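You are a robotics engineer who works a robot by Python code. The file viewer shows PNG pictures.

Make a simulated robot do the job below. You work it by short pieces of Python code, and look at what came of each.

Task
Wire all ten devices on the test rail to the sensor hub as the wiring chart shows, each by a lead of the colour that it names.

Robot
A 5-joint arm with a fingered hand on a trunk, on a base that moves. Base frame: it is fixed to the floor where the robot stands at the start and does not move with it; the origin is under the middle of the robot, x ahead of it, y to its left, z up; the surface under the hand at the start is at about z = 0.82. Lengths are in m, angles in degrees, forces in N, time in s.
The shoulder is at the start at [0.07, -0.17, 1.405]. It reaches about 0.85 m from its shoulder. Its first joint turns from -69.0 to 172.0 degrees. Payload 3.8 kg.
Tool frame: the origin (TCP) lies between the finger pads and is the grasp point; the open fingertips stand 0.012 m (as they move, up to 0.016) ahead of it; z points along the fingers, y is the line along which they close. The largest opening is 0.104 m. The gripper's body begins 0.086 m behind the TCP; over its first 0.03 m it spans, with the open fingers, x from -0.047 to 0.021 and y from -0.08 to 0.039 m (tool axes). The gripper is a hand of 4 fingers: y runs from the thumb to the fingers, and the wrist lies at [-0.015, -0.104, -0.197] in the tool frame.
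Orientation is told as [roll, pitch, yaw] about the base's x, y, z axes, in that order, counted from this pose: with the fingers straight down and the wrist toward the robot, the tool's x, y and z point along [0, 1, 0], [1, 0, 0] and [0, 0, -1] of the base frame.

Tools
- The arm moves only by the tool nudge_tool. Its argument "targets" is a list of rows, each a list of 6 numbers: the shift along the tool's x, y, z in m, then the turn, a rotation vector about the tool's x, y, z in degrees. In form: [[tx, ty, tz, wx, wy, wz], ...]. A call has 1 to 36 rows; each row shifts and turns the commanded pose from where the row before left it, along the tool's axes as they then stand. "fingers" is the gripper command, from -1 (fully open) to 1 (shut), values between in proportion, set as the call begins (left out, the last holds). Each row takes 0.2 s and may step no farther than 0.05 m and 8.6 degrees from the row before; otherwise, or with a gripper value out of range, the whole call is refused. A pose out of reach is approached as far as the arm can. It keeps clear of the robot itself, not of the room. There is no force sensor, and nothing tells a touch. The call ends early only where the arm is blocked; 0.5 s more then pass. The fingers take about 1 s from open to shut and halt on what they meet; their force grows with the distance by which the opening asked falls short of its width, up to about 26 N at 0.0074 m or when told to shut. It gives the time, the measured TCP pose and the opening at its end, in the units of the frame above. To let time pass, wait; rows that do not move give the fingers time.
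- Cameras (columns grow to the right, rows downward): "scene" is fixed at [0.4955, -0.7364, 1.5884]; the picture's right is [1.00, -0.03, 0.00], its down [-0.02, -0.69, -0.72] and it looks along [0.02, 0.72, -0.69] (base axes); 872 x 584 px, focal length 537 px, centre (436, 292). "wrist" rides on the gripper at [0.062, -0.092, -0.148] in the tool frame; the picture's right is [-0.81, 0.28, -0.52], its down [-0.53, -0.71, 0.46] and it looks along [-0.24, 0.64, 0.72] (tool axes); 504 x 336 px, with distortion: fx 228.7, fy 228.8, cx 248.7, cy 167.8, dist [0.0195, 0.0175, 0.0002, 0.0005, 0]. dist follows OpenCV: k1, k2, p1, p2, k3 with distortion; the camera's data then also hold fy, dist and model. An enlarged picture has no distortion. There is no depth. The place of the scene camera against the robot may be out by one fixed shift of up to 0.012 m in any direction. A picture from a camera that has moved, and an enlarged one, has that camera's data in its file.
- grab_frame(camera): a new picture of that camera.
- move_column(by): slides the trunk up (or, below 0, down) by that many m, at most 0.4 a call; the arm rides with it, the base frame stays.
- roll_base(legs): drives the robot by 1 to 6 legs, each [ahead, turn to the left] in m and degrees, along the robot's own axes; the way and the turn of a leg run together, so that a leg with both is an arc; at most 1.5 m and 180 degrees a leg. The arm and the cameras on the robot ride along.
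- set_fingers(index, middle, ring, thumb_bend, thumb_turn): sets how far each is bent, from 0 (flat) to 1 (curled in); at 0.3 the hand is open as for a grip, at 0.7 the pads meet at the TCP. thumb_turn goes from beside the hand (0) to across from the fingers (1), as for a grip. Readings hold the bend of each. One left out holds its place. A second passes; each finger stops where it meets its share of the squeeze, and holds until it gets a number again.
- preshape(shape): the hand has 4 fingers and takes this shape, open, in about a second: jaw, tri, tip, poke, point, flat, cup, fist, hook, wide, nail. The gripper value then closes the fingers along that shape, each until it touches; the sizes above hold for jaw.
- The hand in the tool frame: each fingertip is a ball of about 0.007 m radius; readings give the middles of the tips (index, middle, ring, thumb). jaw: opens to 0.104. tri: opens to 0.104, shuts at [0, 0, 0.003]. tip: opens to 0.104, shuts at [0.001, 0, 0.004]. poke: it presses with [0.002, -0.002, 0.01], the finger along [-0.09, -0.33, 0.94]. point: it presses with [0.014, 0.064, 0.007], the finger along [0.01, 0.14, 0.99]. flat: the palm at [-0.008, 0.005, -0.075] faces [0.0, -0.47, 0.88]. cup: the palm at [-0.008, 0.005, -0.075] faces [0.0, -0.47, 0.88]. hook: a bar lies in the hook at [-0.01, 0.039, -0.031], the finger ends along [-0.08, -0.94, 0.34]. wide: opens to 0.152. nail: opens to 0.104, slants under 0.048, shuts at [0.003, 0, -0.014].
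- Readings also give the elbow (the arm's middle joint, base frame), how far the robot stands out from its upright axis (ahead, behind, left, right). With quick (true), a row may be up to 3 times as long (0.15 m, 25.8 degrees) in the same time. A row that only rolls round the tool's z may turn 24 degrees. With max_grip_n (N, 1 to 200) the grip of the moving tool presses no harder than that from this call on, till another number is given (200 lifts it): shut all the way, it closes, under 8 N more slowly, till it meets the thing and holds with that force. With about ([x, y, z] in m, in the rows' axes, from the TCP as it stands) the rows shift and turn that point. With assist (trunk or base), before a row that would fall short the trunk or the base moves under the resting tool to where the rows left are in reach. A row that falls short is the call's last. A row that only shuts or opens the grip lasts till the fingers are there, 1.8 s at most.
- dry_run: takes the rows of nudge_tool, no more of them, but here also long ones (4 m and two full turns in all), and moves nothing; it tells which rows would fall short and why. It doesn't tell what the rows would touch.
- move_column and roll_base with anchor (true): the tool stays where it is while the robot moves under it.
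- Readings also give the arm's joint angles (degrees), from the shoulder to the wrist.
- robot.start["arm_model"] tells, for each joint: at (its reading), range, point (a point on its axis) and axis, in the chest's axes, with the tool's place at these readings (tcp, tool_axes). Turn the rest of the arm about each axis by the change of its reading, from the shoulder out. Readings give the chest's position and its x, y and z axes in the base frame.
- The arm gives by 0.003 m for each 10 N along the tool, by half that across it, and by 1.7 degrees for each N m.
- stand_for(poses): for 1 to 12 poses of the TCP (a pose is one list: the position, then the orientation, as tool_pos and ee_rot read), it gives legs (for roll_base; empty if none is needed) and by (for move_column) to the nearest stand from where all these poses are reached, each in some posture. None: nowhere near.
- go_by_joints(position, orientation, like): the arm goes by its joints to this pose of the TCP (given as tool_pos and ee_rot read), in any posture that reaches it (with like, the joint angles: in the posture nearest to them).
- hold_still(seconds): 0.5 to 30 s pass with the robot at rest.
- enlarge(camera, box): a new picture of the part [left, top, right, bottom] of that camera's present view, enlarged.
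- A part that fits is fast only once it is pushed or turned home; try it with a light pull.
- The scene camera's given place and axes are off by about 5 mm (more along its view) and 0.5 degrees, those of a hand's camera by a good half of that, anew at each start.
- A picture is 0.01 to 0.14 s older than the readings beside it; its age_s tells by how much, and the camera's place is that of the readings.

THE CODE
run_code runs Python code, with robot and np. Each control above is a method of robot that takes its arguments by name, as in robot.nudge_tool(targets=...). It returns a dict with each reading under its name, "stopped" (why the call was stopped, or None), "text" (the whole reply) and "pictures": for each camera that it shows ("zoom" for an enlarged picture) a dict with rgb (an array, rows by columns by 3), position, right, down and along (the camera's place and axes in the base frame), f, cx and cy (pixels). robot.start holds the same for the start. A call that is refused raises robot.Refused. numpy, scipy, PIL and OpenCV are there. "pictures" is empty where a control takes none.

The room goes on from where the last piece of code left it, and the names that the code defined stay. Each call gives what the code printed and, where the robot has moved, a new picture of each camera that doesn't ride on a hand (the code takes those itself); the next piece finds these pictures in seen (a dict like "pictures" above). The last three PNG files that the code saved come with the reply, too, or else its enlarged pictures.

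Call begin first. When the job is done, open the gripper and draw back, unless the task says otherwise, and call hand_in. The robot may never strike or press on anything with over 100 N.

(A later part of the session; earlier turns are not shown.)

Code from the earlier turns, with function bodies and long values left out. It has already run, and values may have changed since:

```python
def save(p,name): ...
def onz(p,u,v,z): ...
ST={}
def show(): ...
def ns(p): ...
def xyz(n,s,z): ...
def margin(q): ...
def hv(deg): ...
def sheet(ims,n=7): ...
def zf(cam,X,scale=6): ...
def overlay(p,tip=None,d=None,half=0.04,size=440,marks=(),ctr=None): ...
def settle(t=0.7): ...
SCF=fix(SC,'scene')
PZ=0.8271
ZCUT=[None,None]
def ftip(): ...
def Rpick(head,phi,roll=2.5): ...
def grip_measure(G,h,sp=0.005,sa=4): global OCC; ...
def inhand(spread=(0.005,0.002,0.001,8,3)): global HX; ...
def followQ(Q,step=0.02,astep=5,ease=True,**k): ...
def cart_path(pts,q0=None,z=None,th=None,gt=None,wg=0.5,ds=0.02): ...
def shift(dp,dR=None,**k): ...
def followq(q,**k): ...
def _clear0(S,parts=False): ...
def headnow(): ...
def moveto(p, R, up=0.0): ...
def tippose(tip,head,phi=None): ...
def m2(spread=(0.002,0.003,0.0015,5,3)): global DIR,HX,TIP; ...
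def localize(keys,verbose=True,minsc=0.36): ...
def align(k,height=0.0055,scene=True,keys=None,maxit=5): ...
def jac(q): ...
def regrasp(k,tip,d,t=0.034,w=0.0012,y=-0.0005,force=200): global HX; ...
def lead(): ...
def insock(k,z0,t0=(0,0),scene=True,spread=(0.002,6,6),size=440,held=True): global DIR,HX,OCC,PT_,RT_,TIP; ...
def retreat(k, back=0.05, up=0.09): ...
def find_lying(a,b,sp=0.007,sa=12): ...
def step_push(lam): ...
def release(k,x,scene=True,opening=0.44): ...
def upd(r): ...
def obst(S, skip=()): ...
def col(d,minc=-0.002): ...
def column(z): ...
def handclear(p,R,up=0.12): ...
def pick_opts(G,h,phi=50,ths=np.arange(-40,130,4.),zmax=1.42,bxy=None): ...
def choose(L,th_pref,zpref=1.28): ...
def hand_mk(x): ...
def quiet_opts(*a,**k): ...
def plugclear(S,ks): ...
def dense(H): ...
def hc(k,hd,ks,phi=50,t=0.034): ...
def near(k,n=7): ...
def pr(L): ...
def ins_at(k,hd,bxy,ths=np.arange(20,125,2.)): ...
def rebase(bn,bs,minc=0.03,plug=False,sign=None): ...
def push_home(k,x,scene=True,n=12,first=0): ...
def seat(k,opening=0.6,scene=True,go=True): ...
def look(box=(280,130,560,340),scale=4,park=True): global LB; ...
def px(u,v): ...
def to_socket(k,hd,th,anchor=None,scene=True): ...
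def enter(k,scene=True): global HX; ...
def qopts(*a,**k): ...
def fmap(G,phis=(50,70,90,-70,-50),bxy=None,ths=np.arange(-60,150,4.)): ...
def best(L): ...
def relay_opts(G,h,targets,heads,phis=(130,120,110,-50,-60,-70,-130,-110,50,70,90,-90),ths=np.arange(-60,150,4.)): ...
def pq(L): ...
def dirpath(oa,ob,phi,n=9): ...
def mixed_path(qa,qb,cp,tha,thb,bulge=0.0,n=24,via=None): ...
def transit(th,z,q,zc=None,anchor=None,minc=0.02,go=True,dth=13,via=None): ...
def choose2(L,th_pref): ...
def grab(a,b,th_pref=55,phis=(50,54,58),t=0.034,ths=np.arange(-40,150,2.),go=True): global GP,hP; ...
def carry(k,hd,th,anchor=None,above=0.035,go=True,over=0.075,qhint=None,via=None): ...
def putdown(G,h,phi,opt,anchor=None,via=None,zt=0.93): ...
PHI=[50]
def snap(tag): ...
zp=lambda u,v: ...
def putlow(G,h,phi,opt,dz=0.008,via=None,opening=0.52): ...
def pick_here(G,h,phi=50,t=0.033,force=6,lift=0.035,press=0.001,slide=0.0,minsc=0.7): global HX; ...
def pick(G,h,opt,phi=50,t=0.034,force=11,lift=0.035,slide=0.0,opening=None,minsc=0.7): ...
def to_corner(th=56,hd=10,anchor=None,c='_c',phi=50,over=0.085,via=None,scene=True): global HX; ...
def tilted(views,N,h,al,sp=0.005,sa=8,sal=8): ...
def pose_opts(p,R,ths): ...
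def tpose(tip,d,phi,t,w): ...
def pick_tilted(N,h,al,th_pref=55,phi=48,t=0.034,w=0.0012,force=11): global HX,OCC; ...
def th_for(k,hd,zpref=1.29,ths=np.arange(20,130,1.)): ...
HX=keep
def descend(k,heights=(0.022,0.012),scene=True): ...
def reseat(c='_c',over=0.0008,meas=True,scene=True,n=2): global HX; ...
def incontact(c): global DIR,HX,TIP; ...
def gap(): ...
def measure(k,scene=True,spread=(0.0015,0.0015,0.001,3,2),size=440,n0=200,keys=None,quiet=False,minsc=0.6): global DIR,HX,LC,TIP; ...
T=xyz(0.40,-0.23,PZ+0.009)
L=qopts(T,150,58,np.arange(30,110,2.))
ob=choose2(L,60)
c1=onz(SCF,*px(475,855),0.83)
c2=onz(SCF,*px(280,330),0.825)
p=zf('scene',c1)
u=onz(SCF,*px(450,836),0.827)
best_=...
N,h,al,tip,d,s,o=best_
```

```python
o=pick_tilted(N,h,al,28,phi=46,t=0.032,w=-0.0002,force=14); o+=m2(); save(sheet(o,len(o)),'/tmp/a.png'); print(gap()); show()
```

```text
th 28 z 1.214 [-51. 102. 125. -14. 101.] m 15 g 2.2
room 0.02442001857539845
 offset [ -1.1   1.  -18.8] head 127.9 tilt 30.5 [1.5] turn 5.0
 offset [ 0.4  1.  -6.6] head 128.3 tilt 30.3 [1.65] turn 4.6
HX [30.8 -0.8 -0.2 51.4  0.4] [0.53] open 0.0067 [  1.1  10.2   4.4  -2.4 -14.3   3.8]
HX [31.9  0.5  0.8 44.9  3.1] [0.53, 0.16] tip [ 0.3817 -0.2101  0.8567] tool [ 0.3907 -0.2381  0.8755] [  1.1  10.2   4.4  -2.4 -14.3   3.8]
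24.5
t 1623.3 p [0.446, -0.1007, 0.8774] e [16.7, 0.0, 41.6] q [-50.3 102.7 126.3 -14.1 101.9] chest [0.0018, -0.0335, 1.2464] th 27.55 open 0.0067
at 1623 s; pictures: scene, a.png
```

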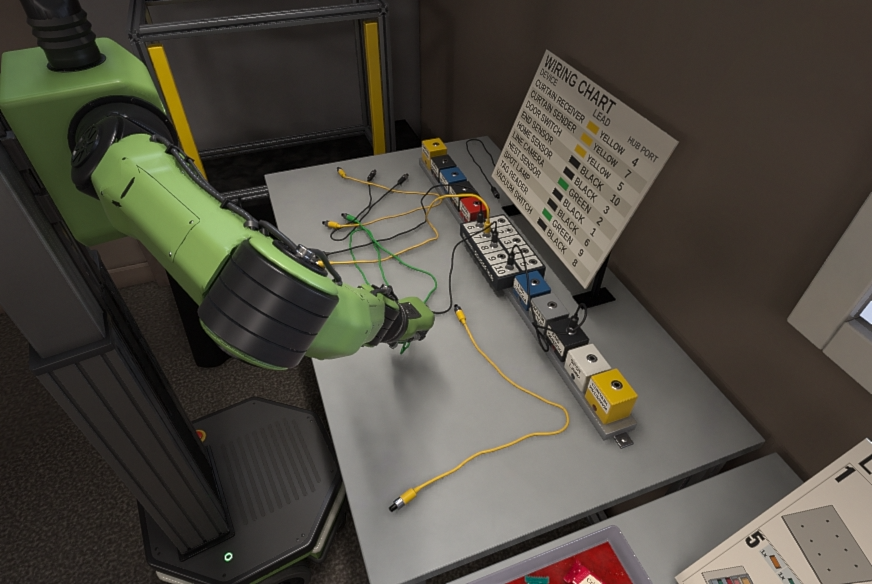

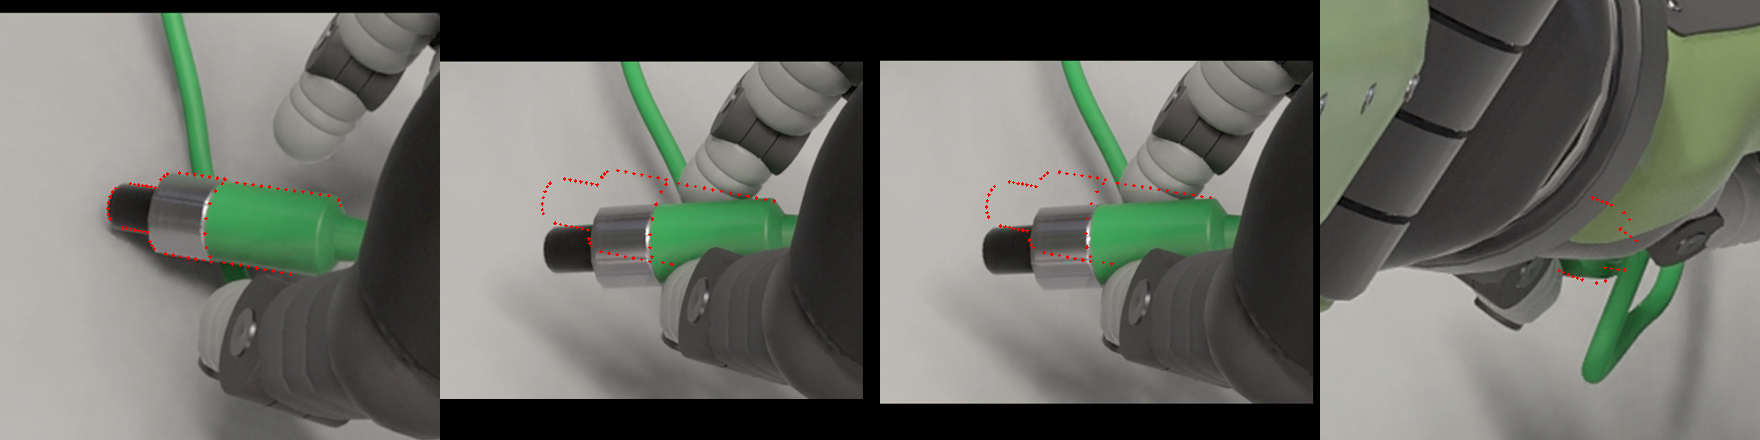

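```python
HX=np.array([0.032,0.0005,-0.002,46,-6.]); o=inhand((0.003,0.003,0.0015,8,6)); HX[1]=np.clip(HX[1],-0.001,0.002)
ob=pose_opts(xyz(0.43,-0.37,1.0),Rpick(35,-65),[20.])[0]; pq([ob]); dirpath((ST['th'],0,ST['q']),ob,46)
transit(ob[0],ob[1],ob[2],ob[1]); settle(0.5); o+=m2((0.003,0.003,0.0015,12,8)); c=ST['p']; o.append(overlay(zf('scene',c,3),ctr=c,half=0.13)); save(sheet(o,4),'/tmp/a.png'); print(gap())
```

```text
HX [31.1  1.8 -1.3 40.8 -8.8] [1.59] open 0.0067 [  1.1  10.2   4.4  -2.4 -14.3   3.8]
  th 20 z 1.335 [-51. 118.  98.  38.  18.] m 15 g 1.6
[(131, -27, -73), (141, -32, -78), (150, -37, -83), (160, -43, -86), (170, -48, -84), (-178, -53, -79), (-167, -59, -74), (-154, -64, -69), (-138, -68, -64)]
 transit: zc 1.335 turns 1 clear 0.119 far 0.00 n 0.39..0.43 s -0.37..-0.24 z 0.97..1.00
HX [ 32.6   4.6   0.8  43.  -10.7] [1.67, 1.17] tip [ 0.4256 -0.3771  0.9636] tool [ 0.4279 -0.3694  0.9987] [  1.1  10.2   4.4  -3.  -13.    2.6]
23.2
at 1633 s; pictures: scene, a.png
```

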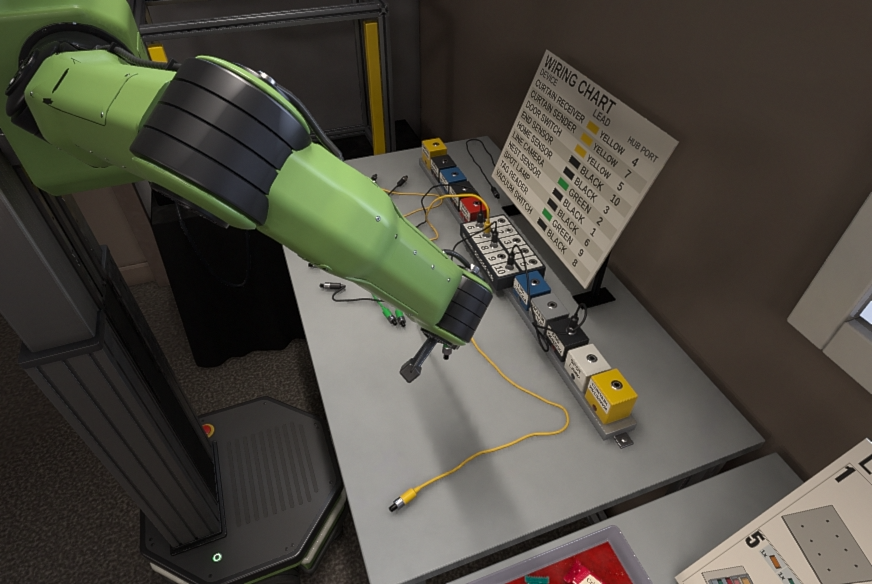

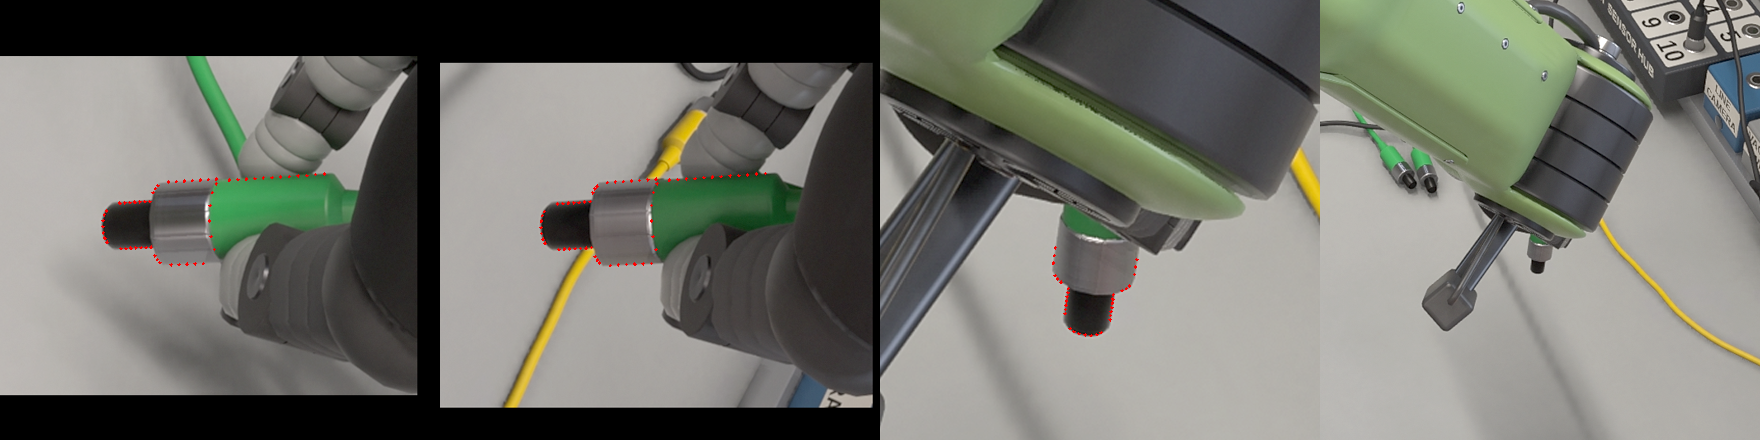

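```python
def to_corner(th=56,hd=10,anchor=None,c='_c',phi=50,over=0.085,via=None,scene=True):
    global HX
    keep=HX.copy(); HX=np.array([keep[0],0.0025,0,phi,0.]); carry(c,hd,th,anchor,above=0.03,over=over,via=via); HX=np.array([keep[0],0.003,0,keep[3],keep[4]*0.6]); PHI[0]=phi
    ZCUT[1]=None; return measure(c,scene=scene,spread=(0.003,0.003,0.0015,14,8),n0=700,keys=near(c,8))
o=to_corner(th=56,phi=46,hd=10); print(ftip()); c=ST['p']; o.append(overlay(zf('scene',c,3),ctr=c,half=0.13)); save(sheet(o,3),'/tmp/a.png')
```

```text
transit: zc 1.379 turns 3 clear 0.044 far 0.00 n 0.42..0.60 s -0.38..-0.13 z 0.95..1.04
  loc [0.4 1.1 0.3] ['LC', '5'] of 2
HX [30.   0.1 -2.7 40.9 -7.7] [1.31, 0.75] | tip-sock n,s,z [ 0.8 -6.7 31.8] tilt [ 6.3 -6.4] gap 23.2
[  1.1  10.2   4.4  -3.  -13.    2.6]
at 1646 s; pictures: scene, a.png
```

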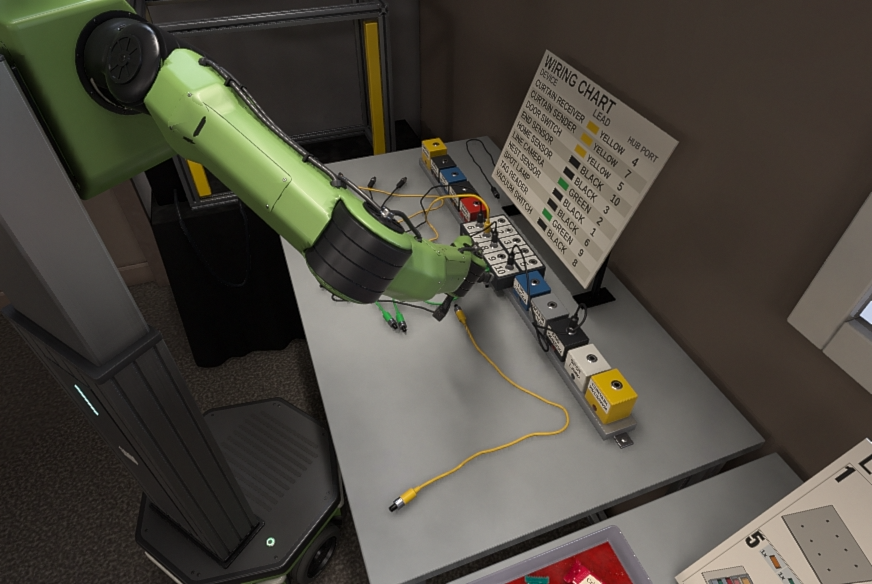

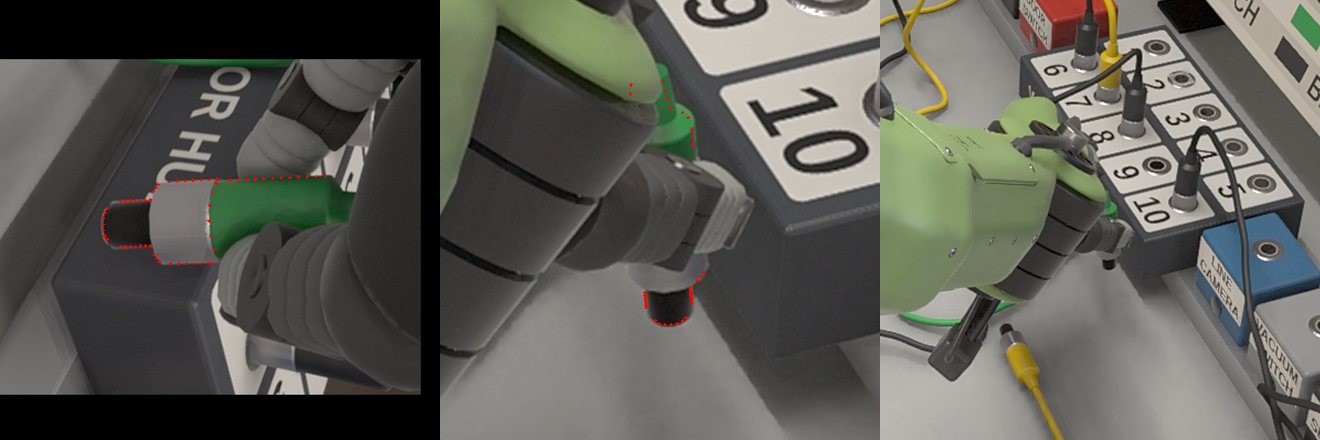

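```python
def wbest(): ft=ftip(); return round(float(HX[1]*1000+1.3*((ft[1]+ft[4])/2-HX[2]*1000)),1)
print(wbest()); PHI[0]=45
o=reseat(over=0.0016,n=2); print(ftip(),wbest()); save(sheet(o,3),'/tmp/a.png')
```

```text
1.8
 reseat 13.7 7.0
  loc [-0.1  1.1  0.1] ['LC', '5'] of 2
HX [32.   0.8 -0.6 41.9  0.9] [0.64, 0.44] | tip-sock n,s,z [ 3.   2.1 27.2] tilt [4.  1.9] gap 19.3
[  7.3   7.    5.   -3.4 -12.3   3. ] -1.8
at 1656 s; pictures: scene, a.png
```

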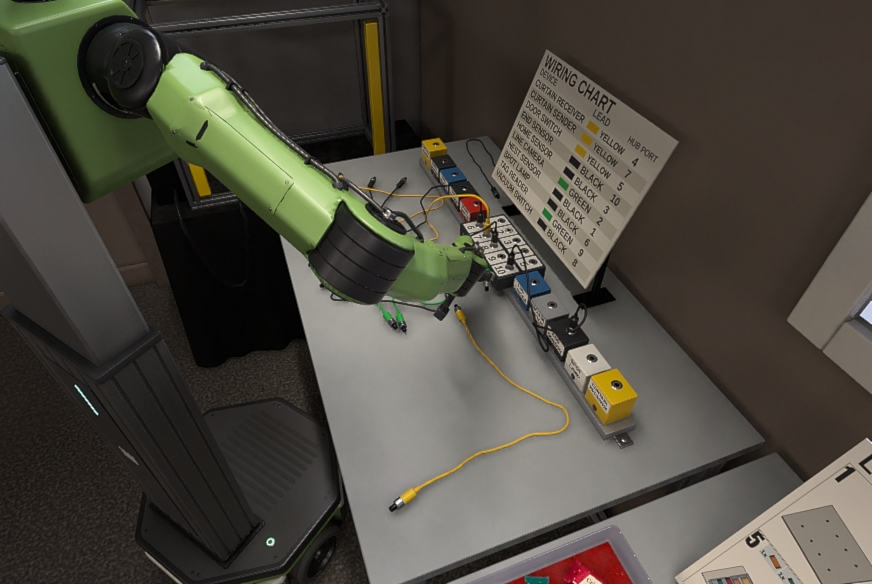

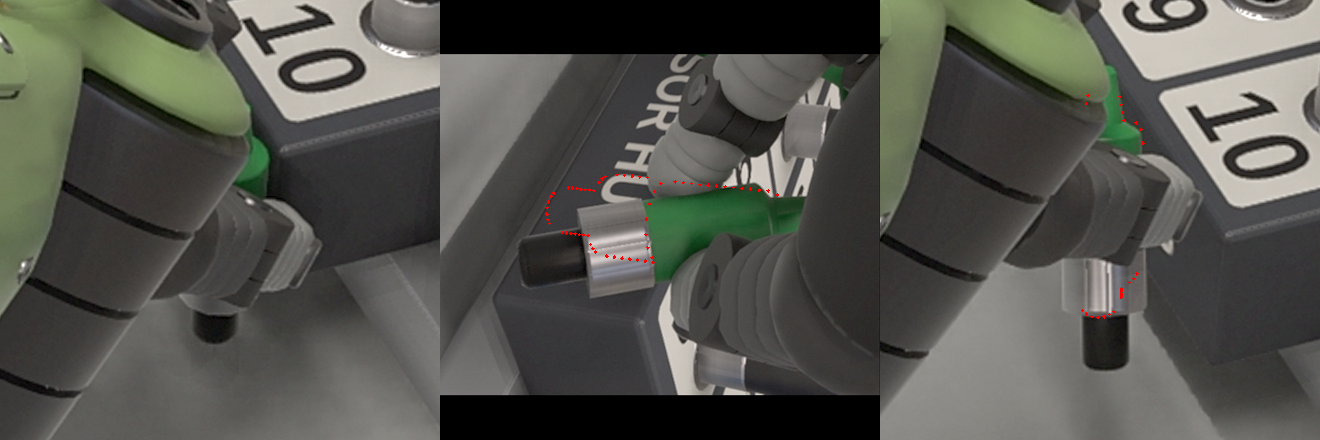

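```python
HX=np.array([0.038,0.001,-0.002,45,0.]); T=xyz(0.42,-0.21,PZ+0.006); L=qopts(T,150,50,np.arange(30,110,2.)); ob=choose2(L,56); pq([ob])
putdown(T,150,50,ob); look((280,140,560,390),4)
```

```text
th 40 z 1.209 [-53.  97.  99.  34. 106.] m 12 g 2.2
 transit: zc 1.359 turns 2 clear 0.023 far 0.00 n 0.42..0.60 s -0.23..-0.12 z 0.93..0.98
at 1681 s; pictures: scene, a.png
```

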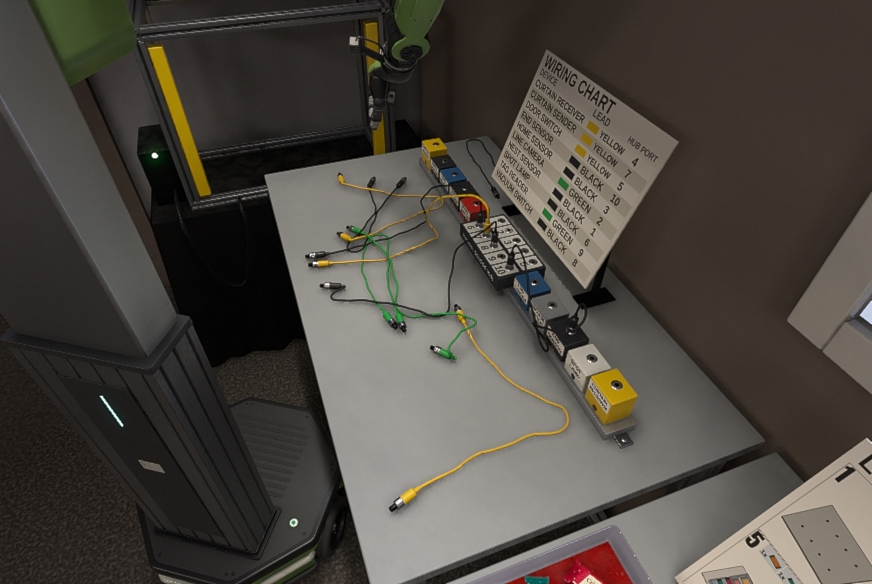

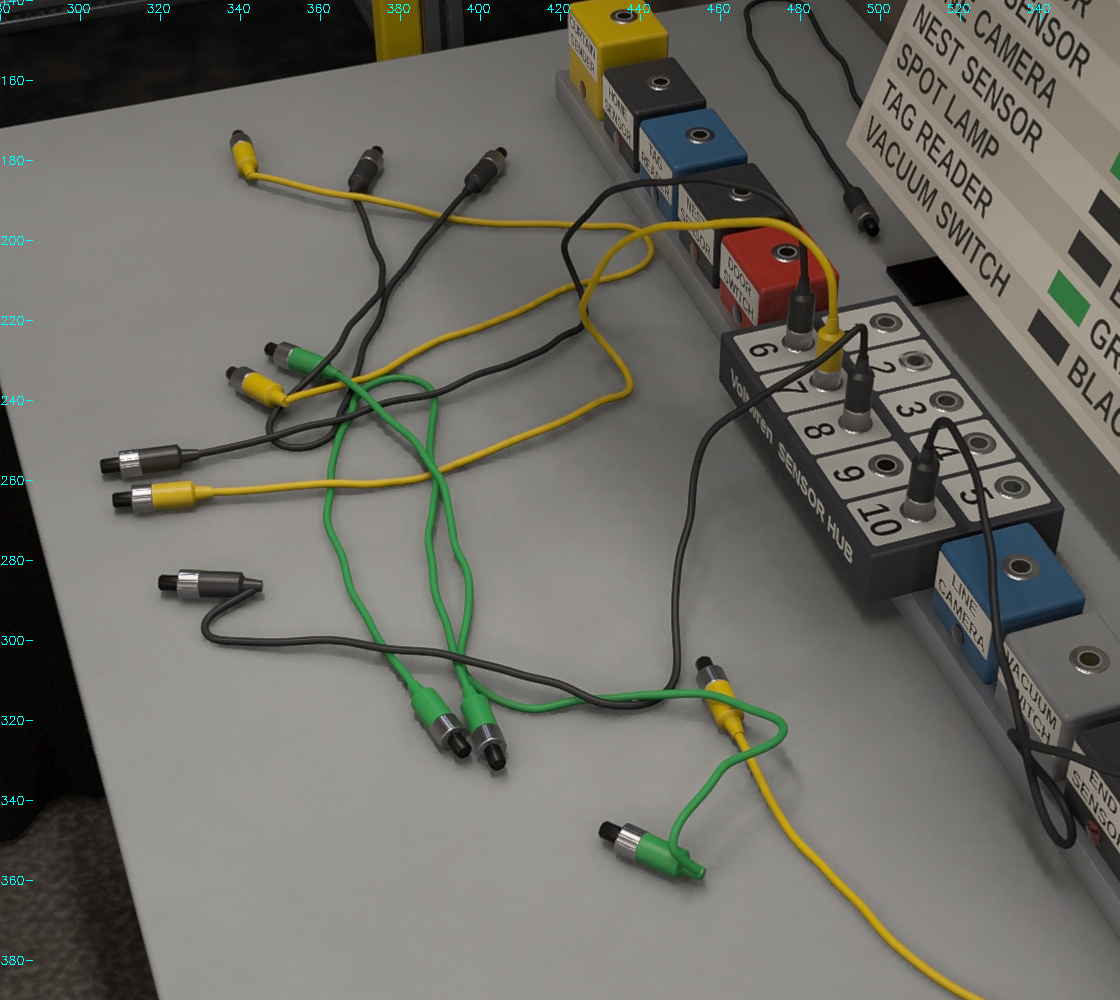

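```python
G,h,o=find_lying(px(600,827),px(705,875)); c2=onz(SCF,*px(320,390),0.825)
save(sheet([overlay(zf('scene',G),G+0.033*hv(h),hv(h),ctr=G,half=0.05,size=640),overlay(zf('scene',c2),ctr=c2,half=0.085,size=640)],2),'/tmp/a.png'); print(ns(c2))
pq(qopts(G,h,90,np.arange(20,110,4.)))
```

```text
plug [ 0.4718 -0.263   0.8271] head 147.5 [1.83]
[0.4111 0.1322 0.825 ]
  th 32 z 1.204 [-52. 114. 115. -10.  94.] m 14 g 2.1
  th 36 z 1.234 [-54. 106. 113. -11.  89.] m 12 g 2.3
  th 40 z 1.261 [-55.  98. 110. -11.  84.] m 10 g 2.4
  th 44 z 1.287 [-56.  91. 107. -10.  80.] m 9 g 2.4
  th 48 z 1.312 [-56.  83. 104.  -8.  75.] m 9 g 2.4
  th 52 z 1.336 [-56.  76.  99.  -6.  72.] m 9 g 2.4
  th 56 z 1.361 [-56.  69.  95.  -4.  68.] m 10 g 2.3
  th 60 z 1.386 [-55.  63.  89.  -0.  65.] m 11 g 2.2
  th 64 z 1.411 [-53.  57.  82.   3.  62.] m 12 g 2.2
at 1681 s; pictures: a.png
```

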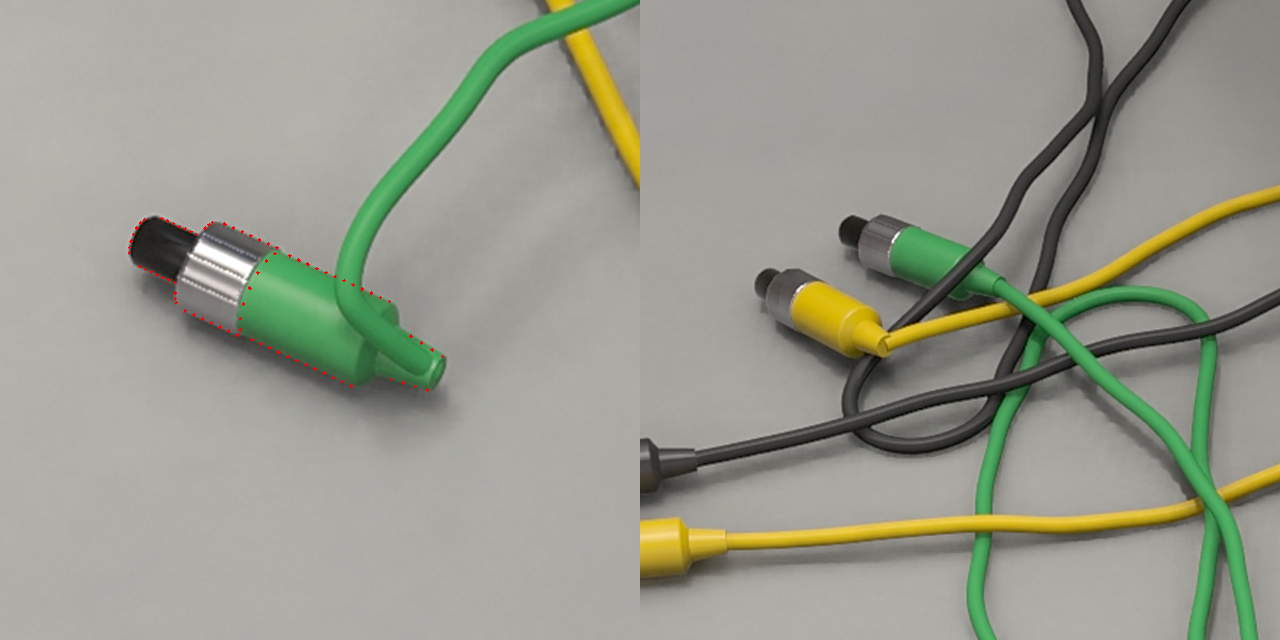

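```python
oa=qopts(G,h,90,[60.])[0]; K=xyz(0.42,0.12,0)
Q1=cart_path([xyz(0.46,-0.15,1.08)],q0=oa[2],z=1.42,th=60,gt=np.array([-0.5,0,0.85]),wg=0.1)
Q2=cart_path([xyz(0.44,0.0,1.2),xyz(0.43,0.1,1.3),xyz(0.43,0.12,1.45)],q0=Q1[-1],z=1.42,th=60,gt=np.array([-1,0,0.]),wg=0.2)
print(np.round(np.array(Q1+Q2)[::3]))
```

```text
  wp [ 0.46 -0.15  1.08] err 0.000 [-52.  88.  77.  75.  79.] g [-0.58 -0.38  0.72] clear 0.049 lim 9
  wp [ 0.44 -0.    1.2 ] err 0.000 [-33.  92. 100.  64.  91.] g [-0.53 -0.56  0.64] clear 0.205 lim 15
  wp [0.43 0.1  1.3 ] err 0.000 [-14.  85. 117.  39. 101.] g [-0.44 -0.7   0.56] clear 0.242 lim 27
  wp [0.43 0.12 1.45] err 0.000 [  9.  81. 120.  34. 116.] g [-0.37 -0.85  0.38] clear 0.308 lim 24
[[-57.  67.  86.  11.  67.]
 [-56.  71.  78.  40.  72.]
 [-56.  77.  76.  55.  75.]
 [-55.  83.  76.  66.  77.]
 [-52.  88.  77.  75.  79.]
 [-47.  90.  83.  75.  83.]
 [-42.  91.  90.  72.  86.]
 [-35.  92.  98.  66.  90.]
 [-28.  92. 104.  59.  94.]
 [-21.  90. 111.  50.  98.]
 [-14.  85. 117.  39. 101.]
 [ -5.  84. 118.  40. 107.]
 [  3.  83. 119.  37. 113.]]
at 1681 s; pictures: none, as the robot has not moved
```

```python
Q1=cart_path([xyz(0.46,-0.15,1.08)],q0=oa[2],z=1.42,th=60,gt=np.array([-0.5,0,0.85]),wg=0.3)
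Q2=cart_path([xyz(0.44,0.0,1.2),xyz(0.43,0.1,1.3),xyz(0.43,0.12,1.45)],q0=Q1[-1],z=1.42,th=60,gt=np.array([-1,0,0.]),wg=0.7)
print(np.round(np.array(Q1+Q2)[::3]))
upd(robot.preshape(shape='tri')); o=pick(G,h,oa,phi=90,t=0.0235,force=16,lift=0.03,opening=0.52); save(sheet(o,len(o)),'/tmp/a.png'); print(ST['r']['fingertips'])
```

```text
wp [ 0.46 -0.15  1.08] err 0.000 [-54.  90.  78.  74.  83.] g [-0.63 -0.31  0.71] clear 0.049 lim 9
  wp [ 0.44 -0.    1.2 ] err 0.000 [-32.  77.  98.  60. 140.] g [-0.99 -0.08  0.07] clear 0.207 lim 14
  wp [0.43 0.1  1.3 ] err 0.000 [-18.  77. 117.  34. 154.] g [-1.   -0.08  0.01] clear 0.245 lim 18
  wp [0.43 0.12 1.45] err 0.000 [  4.  82. 121.  30. 162.] g [-0.94 -0.33  0.05] clear 0.302 lim 10
[[-57.  67.  86.  11.  68.]
 [-56.  71.  78.  39.  74.]
 [-56.  77.  76.  54.  78.]
 [-56.  84.  76.  65.  81.]
 [-54.  90.  78.  74.  83.]
 [-47.  87.  83.  71. 111.]
 [-40.  81.  89.  68. 128.]
 [-34.  78.  96.  63. 138.]
 [-28.  77. 103.  56. 144.]
 [-23.  77. 110.  47. 149.]
 [-18.  77. 117.  34. 154.]
 [-10.  79. 118.  35. 161.]
 [ -2.  81. 120.  33. 162.]]
  followq short [-51. 102. 111.  -0.  95.] want [-55.  63.  89.  -0.  65.]
  followq short [-53.  78.  97.  -0.  76.] want [-55.  63.  89.  -0.  65.]
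Traceback (most recent call last):
  File "code194", line 5, in <module>
    upd(robot.preshape(shape='tri')); o=pick(G,h,oa,phi=90,t=0.0235,force=16,lift=0.03,opening=0.52); save(sheet(o,len(o)),'/tmp/a.png'); print(ST['r']['fingertips'])
                                        ~~~~^^^^^^^^^^^^^^^^^^^^^^^^^^^^^^^^^^^^^^^^^^^^^^^^^^^^^^^^
  File "code160", line 24, in pick
    o=pick_here(G,h,phi=phi,t=t,force=force,lift=lift,press=0.001,slide=slide,minsc=minsc); return o[:1]+inhand()
  File "code160", line 7, in pick_here
    if s[0]<minsc: save(sheet(ims,len(ims)),'/tmp/a.png'); raise RuntimeError(('fit',s))
                                                           ^^^^^^^^^^^^^^^^^^^^^^^^^^^^^
RuntimeError: ('fit', [0.64])
at 1691 s; pictures: scene, a.png
```

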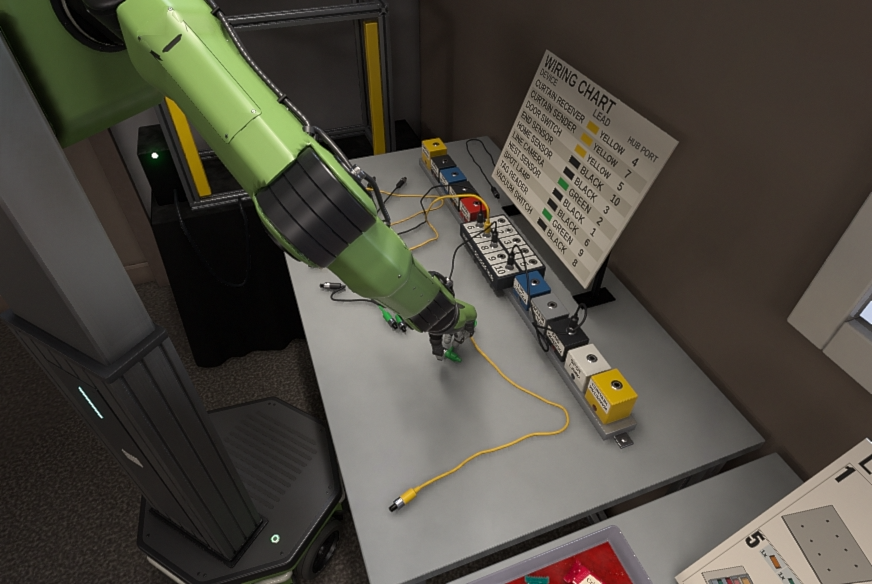

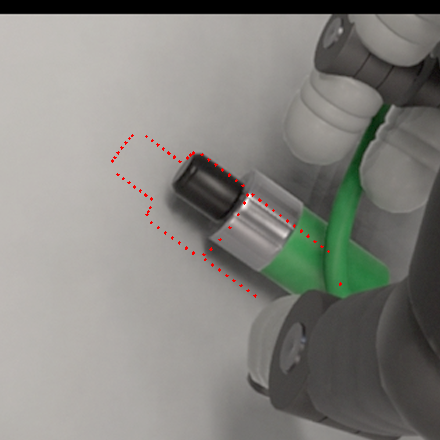

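```python
col(0.025); shift(hv(h)*0.012); settle(0.6)
G1,h1,s,o,pt,Rt=grip_measure(G-0.006*hv(h),h,sp=0.01,sa=14); print(ns(G1),h1,s,ns(G1-G)); o.append(overlay(zf('scene',G1),G1+0.033*hv(h1),hv(h1))); save(sheet(o,2),'/tmp/a.png')
```

```text
[ 0.4779 -0.2673  0.8271] 147.72024816241367 [0.99] [ 0.0062 -0.0043  0.    ]
at 1694 s; pictures: scene, a.png
```

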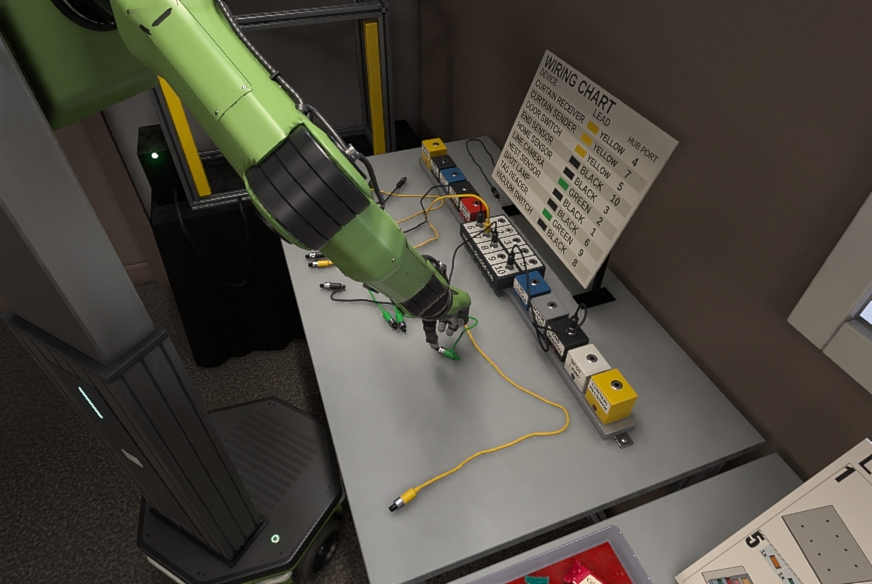

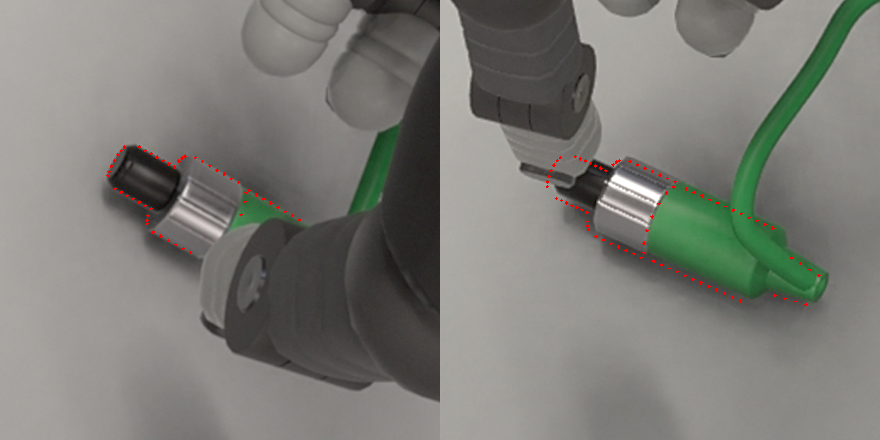

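```python
o=pick_here(G1,h1,phi=90,t=0.0235,force=16,lift=0.03,slide=-0.010,minsc=0.6); o=o[-1:]+inhand((0.004,0.002,0.002,8,8)); c=ST['p']; o.append(overlay(zf('scene',c),ctr=c,half=0.045)); save(sheet(o,3),'/tmp/a.png'); print(ST['r']['fingertips'])
```

```text
pick offset [  4.1   3.7 -43.1] head 147.7 [1.01]
 pick offset [  0.8   0.6 -12.5] head 148.6 [0.89]
HX [21.3  2.1  0.3 91.3  0.3] [0.98] open 0.0103 [  9.8  11.6   4.8   0.9 -11.6   3.4]
[[0.0098, 0.0116, 0.0048], [-0.0073, 0.0124, 0.0046], [-0.0254, -0.0051, -0.0657], [0.0009, -0.0116, 0.0034]]
at 1706 s; pictures: scene, a.png
```

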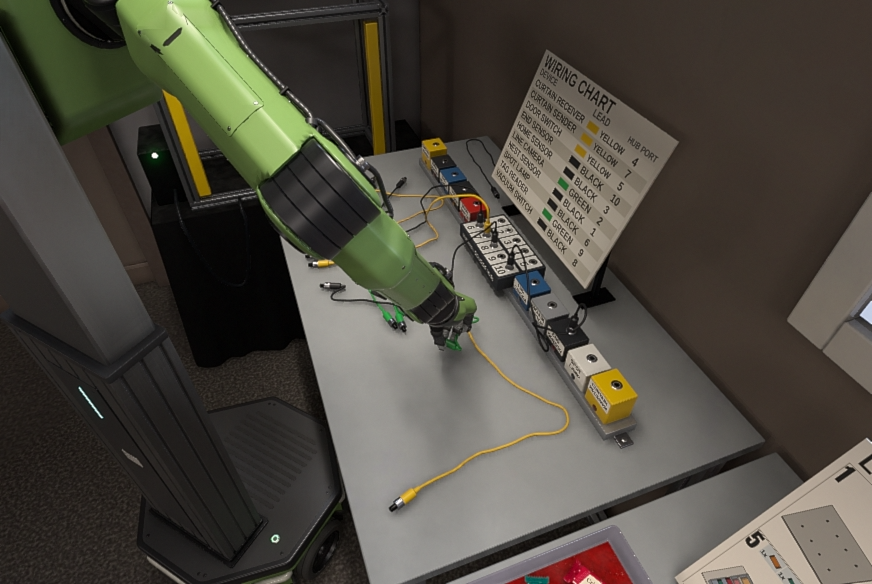

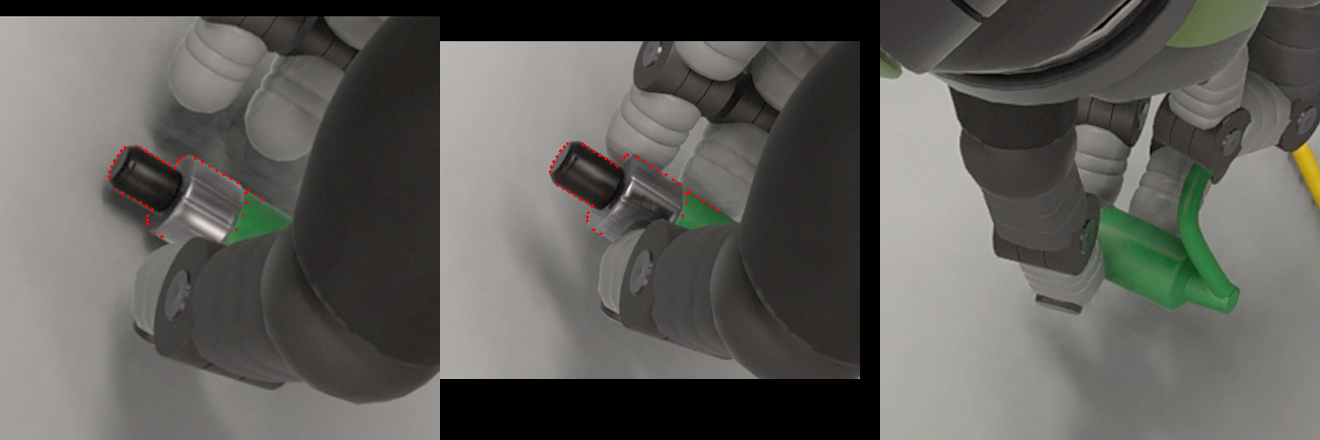

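```python
column(1.42)
Q1=cart_path([xyz(0.46,-0.15,1.08)],gt=np.array([-0.5,0,0.85]),wg=0.3)
Q2=cart_path([xyz(0.44,0.0,1.2),xyz(0.43,0.1,1.3)],q0=Q1[-1],gt=np.array([-1,0,0.]),wg=0.7)
followQ(Q1+Q2,step=0.015,astep=4); settle(0.8); show(); print(ST['r']['fingertips'])
look((280,60,520,350),3,park=False)
```

```text
wp [ 0.46 -0.15  1.08] err 0.000 [-54.  90.  78.  73.  84.] g [-0.64 -0.3   0.71] clear 0.056 lim 9
  wp [ 0.44 -0.    1.2 ] err 0.000 [-32.  76.  99.  59. 140.] g [-0.99 -0.08  0.07] clear 0.210 lim 14
  wp [0.43 0.1  1.3 ] err 0.000 [-18.  76. 118.  33. 153.] g [-1.   -0.09  0.  ] clear 0.248 lim 19
t 1720.0 p [0.3758, 0.2322, 1.2964] e [89.8, -5.0, 64.3] q [-18.3  75.7 117.9  32.7 152.9] chest [0.0018, -0.0332, 1.4209] th 59.78 open 0.0103
[[0.0098, 0.0116, 0.0048], [-0.0073, 0.0124, 0.0046], [-0.0254, -0.0051, -0.0657], [-0.0001, -0.0114, 0.0026]]
at 1720 s; pictures: scene, a.png
```

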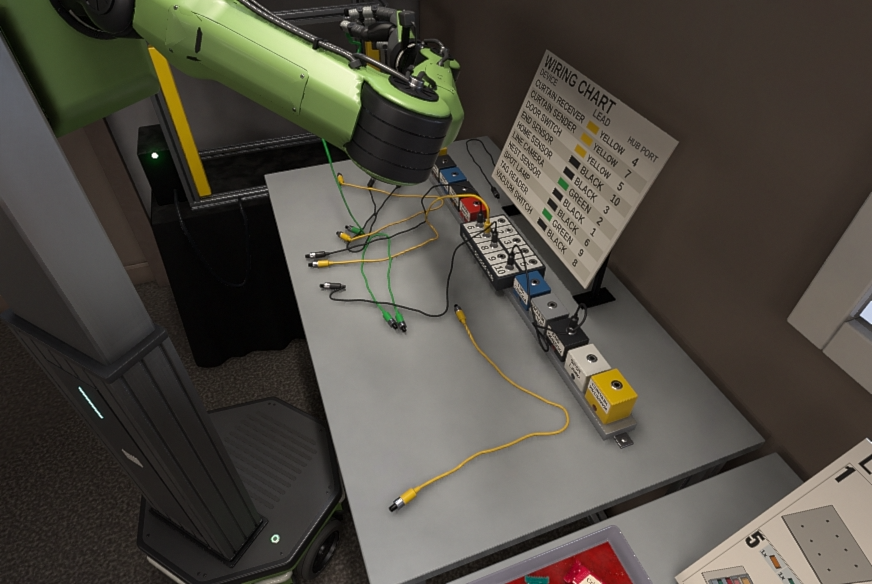

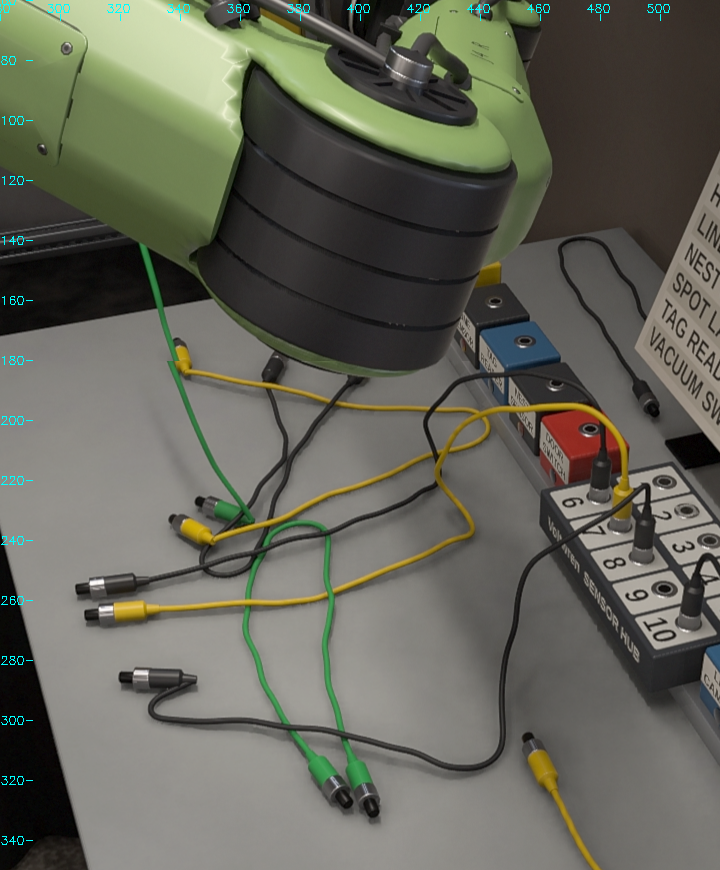

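```python
ims=[]; c=xyz(0.42,0.14,0.86)
for P in(xyz(0.46,0.06,1.35),xyz(0.47,0.05,1.40),xyz(0.47,0.05,1.45),xyz(0.47,0.05,1.50)):
    followQ(cart_path([P],gt=np.array([-1,0,0.]),wg=0.5),step=0.01,astep=3); settle(0.7); ims.append(overlay(zf('scene',c,5),ctr=c,half=0.13,size=420))
save(sheet(ims,4),'/tmp/a.png'); print(ST['r']['fingertips'])
```

```text
wp [0.46 0.06 1.35] err 0.000 [-10.  81. 106.  54. 160.] g [-0.99 -0.15  0.  ] clear 0.259 lim 12
  wp [0.47 0.05 1.4 ] err 0.000 [ -3.  85. 103.  59. 162.] g [-0.97 -0.22  0.08] clear 0.260 lim 10
  wp [0.47 0.05 1.45] err 0.000 [  5.  88. 103.  59. 162.] g [-0.93 -0.33  0.17] clear 0.268 lim 10
  wp [0.47 0.05 1.5 ] err 0.000 [ 12.  90. 103.  57. 162.] g [-0.87 -0.43  0.24] clear 0.270 lim 10
[[0.0098, 0.0116, 0.0048], [-0.0073, 0.0124, 0.0046], [-0.0242, -0.0041, -0.0645], [-0.0001, -0.0114, 0.0026]]
at 1733 s; pictures: scene, a.png
```

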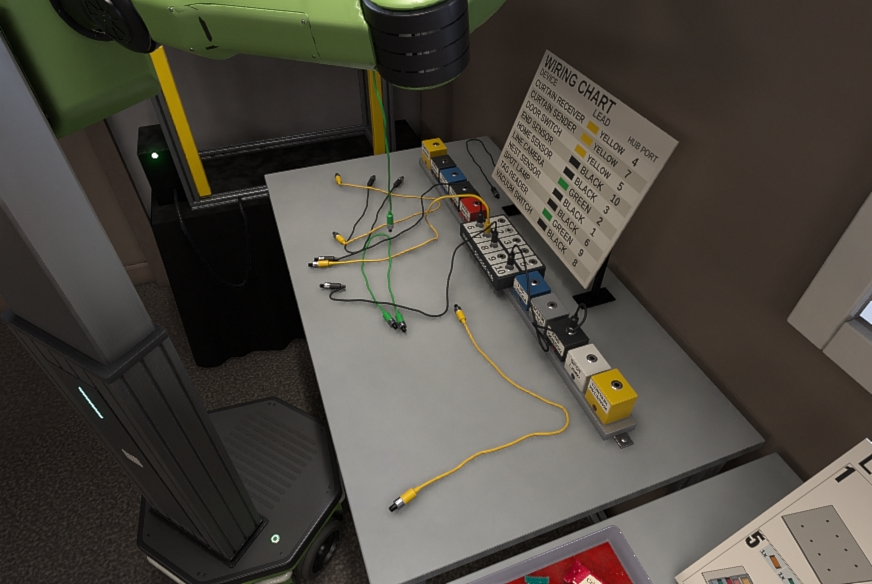

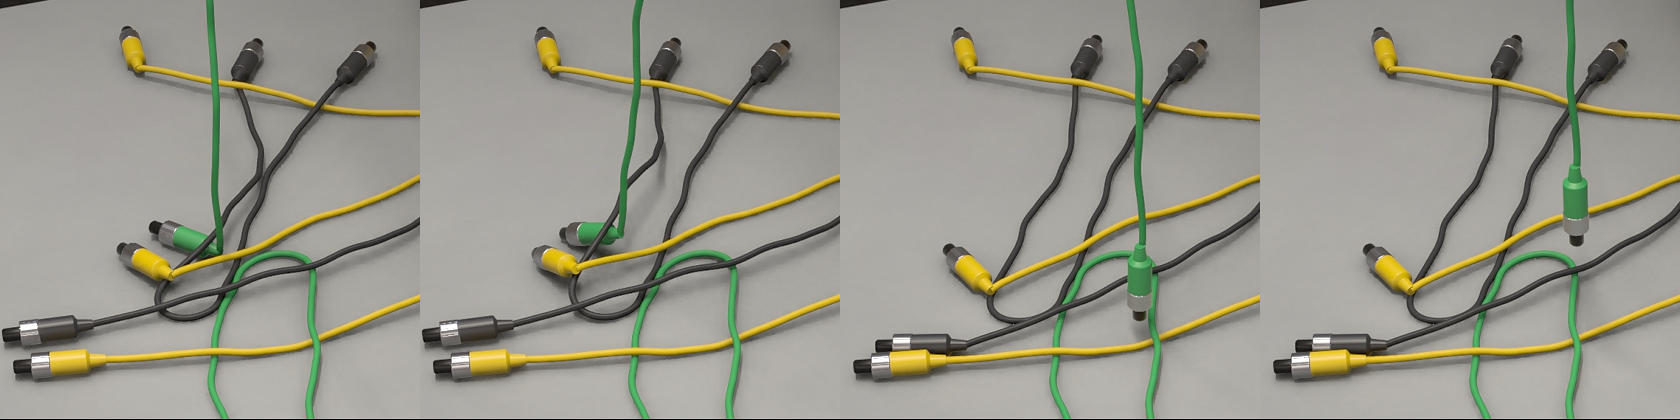

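```python
for t_ in(52,44,36,30): upd(robot.roll_base(legs=[[0,float(t_-ST['th'])]]))
settle(1.0); print(ns(ST['p']))
T=xyz(0.31,-0.22,PZ); L=qopts(T,115,90,np.arange(20,50,2.)); pq(L)
UPg=np.array([-1,0,0.])
Qa=cart_path([xyz(0.435,-0.245,1.48),xyz(0.435,-0.245,1.425)],gt=UPg,wg=0.4)
Qb=cart_path([xyz(0.475,-0.29,1.36),xyz(0.505,-0.34,1.30),xyz(0.48,-0.395,1.24),xyz(0.42,-0.415,1.175)],q0=Qa[-1],gt=np.array([-0.85,0,0.5]),wg=0.4)
Qc=cart_path([xyz(0.35,-0.41,1.10),xyz(0.305,-0.37,1.03)],q0=Qb[-1],gt=np.array([-0.4,0,0.9]),wg=0.4)
```

```text
[ 0.448  -0.1983  1.4989]
  wp [ 0.435 -0.245  1.48 ] err 0.000 [ 10.  91.  93.  73. 162.] g [-0.89 -0.39  0.25] clear 0.392 lim 10
  wp [ 0.435 -0.245  1.425] err 0.000 [  1.  89.  93.  74. 162.] g [-0.95 -0.27  0.17] clear 0.389 lim 10
  wp [ 0.475 -0.29   1.36 ] err 0.000 [-12.  94.  84.  73. 158.] g [-0.96 -0.09  0.25] clear 0.356 lim 10
  wp [ 0.505 -0.34   1.3  ] err 0.000 [-21.  96.  75.  70. 153.] g [-0.94  0.    0.35] clear 0.340 lim 15
  wp [ 0.48  -0.395  1.24 ] err 0.000 [-29.  93.  66.  76. 148.] g [-0.93  0.06  0.36] clear 0.342 lim 20
  wp [ 0.42  -0.415  1.175] err 0.000 [-38.  88.  63.  82. 141.] g [-0.94  0.12  0.32] clear 0.315 lim 26
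  wp [ 0.35 -0.41  1.1 ] err 0.000 [-52.  88.  68.  78. 122.] g [-0.89  0.11  0.44] clear 0.258 lim 14
  wp [ 0.305 -0.37   1.03 ] err 0.000 [-56.  79.  79.  63. 107.] g [-0.85  0.01  0.53] clear 0.194 lim 10
at 1742 s; pictures: scene
```

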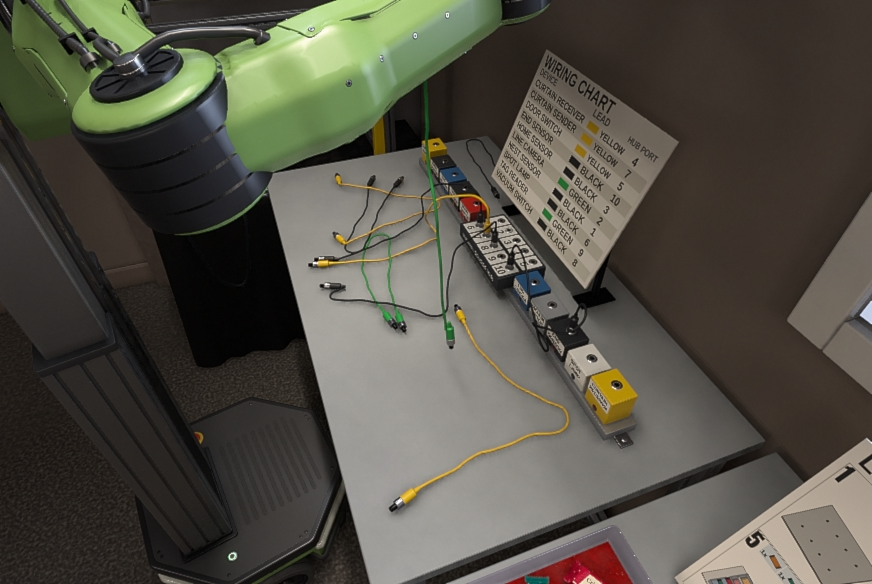

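```python
settle(4.0)
for n_,s_ in((0.31,-0.28),(0.33,-0.27),(0.31,-0.22)):
    for hh in(100,120,140):
        print(n_,s_,hh,{phi:[(int(o[0]),round(float(o[1]),2),int(margin(o[2]))) for o in qopts(xyz(n_,s_,PZ),hh,phi,np.arange(10,70,5.))][:4] for phi in(90,70)})
```

```text
0.31 -0.28 100 {90: [(30, 1.33, 17)], 70: [(20, 1.22, 7), (25, 1.27, 12), (30, 1.32, 12), (35, 1.37, 14)]}
0.31 -0.28 120 {90: [(30, 1.27, 9), (35, 1.33, 12), (40, 1.41, 16)], 70: [(15, 1.19, 11), (20, 1.23, 10), (25, 1.27, 8), (30, 1.3, 7)]}
0.31 -0.28 140 {90: [(20, 1.21, 7), (25, 1.25, 8), (30, 1.28, 6), (35, 1.32, 6)], 70: [(15, 1.18, 14), (20, 1.22, 9), (25, 1.26, 6), (30, 1.28, 4)]}
0.33 -0.27 100 {90: [(30, 1.38, 29)], 70: [(20, 1.19, 4), (25, 1.24, 10), (30, 1.29, 13), (35, 1.35, 14)]}
0.33 -0.27 120 {90: [(30, 1.24, 6), (35, 1.29, 11), (40, 1.36, 15)], 70: [(20, 1.21, 13), (25, 1.25, 10), (30, 1.28, 8), (35, 1.31, 8)]}
0.33 -0.27 140 {90: [(20, 1.19, 6), (25, 1.23, 9), (30, 1.26, 8), (35, 1.3, 7)], 70: [(20, 1.2, 12), (25, 1.24, 8), (30, 1.27, 6), (35, 1.3, 4)]}
0.31 -0.22 100 {90: [], 70: [(30, 1.24, 4), (35, 1.32, 14), (40, 1.41, 19)]}
0.31 -0.22 120 {90: [(40, 1.36, 18)], 70: [(25, 1.21, 5), (30, 1.25, 8), (35, 1.29, 7), (40, 1.33, 7)]}
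0.31 -0.22 140 {90: [(35, 1.25, 5), (40, 1.3, 7), (45, 1.34, 8), (50, 1.4, 10)], 70: [(20, 1.17, 8), (25, 1.21, 9), (30, 1.25, 6), (35, 1.28, 4)]}
at 1748 s; pictures: scene
```

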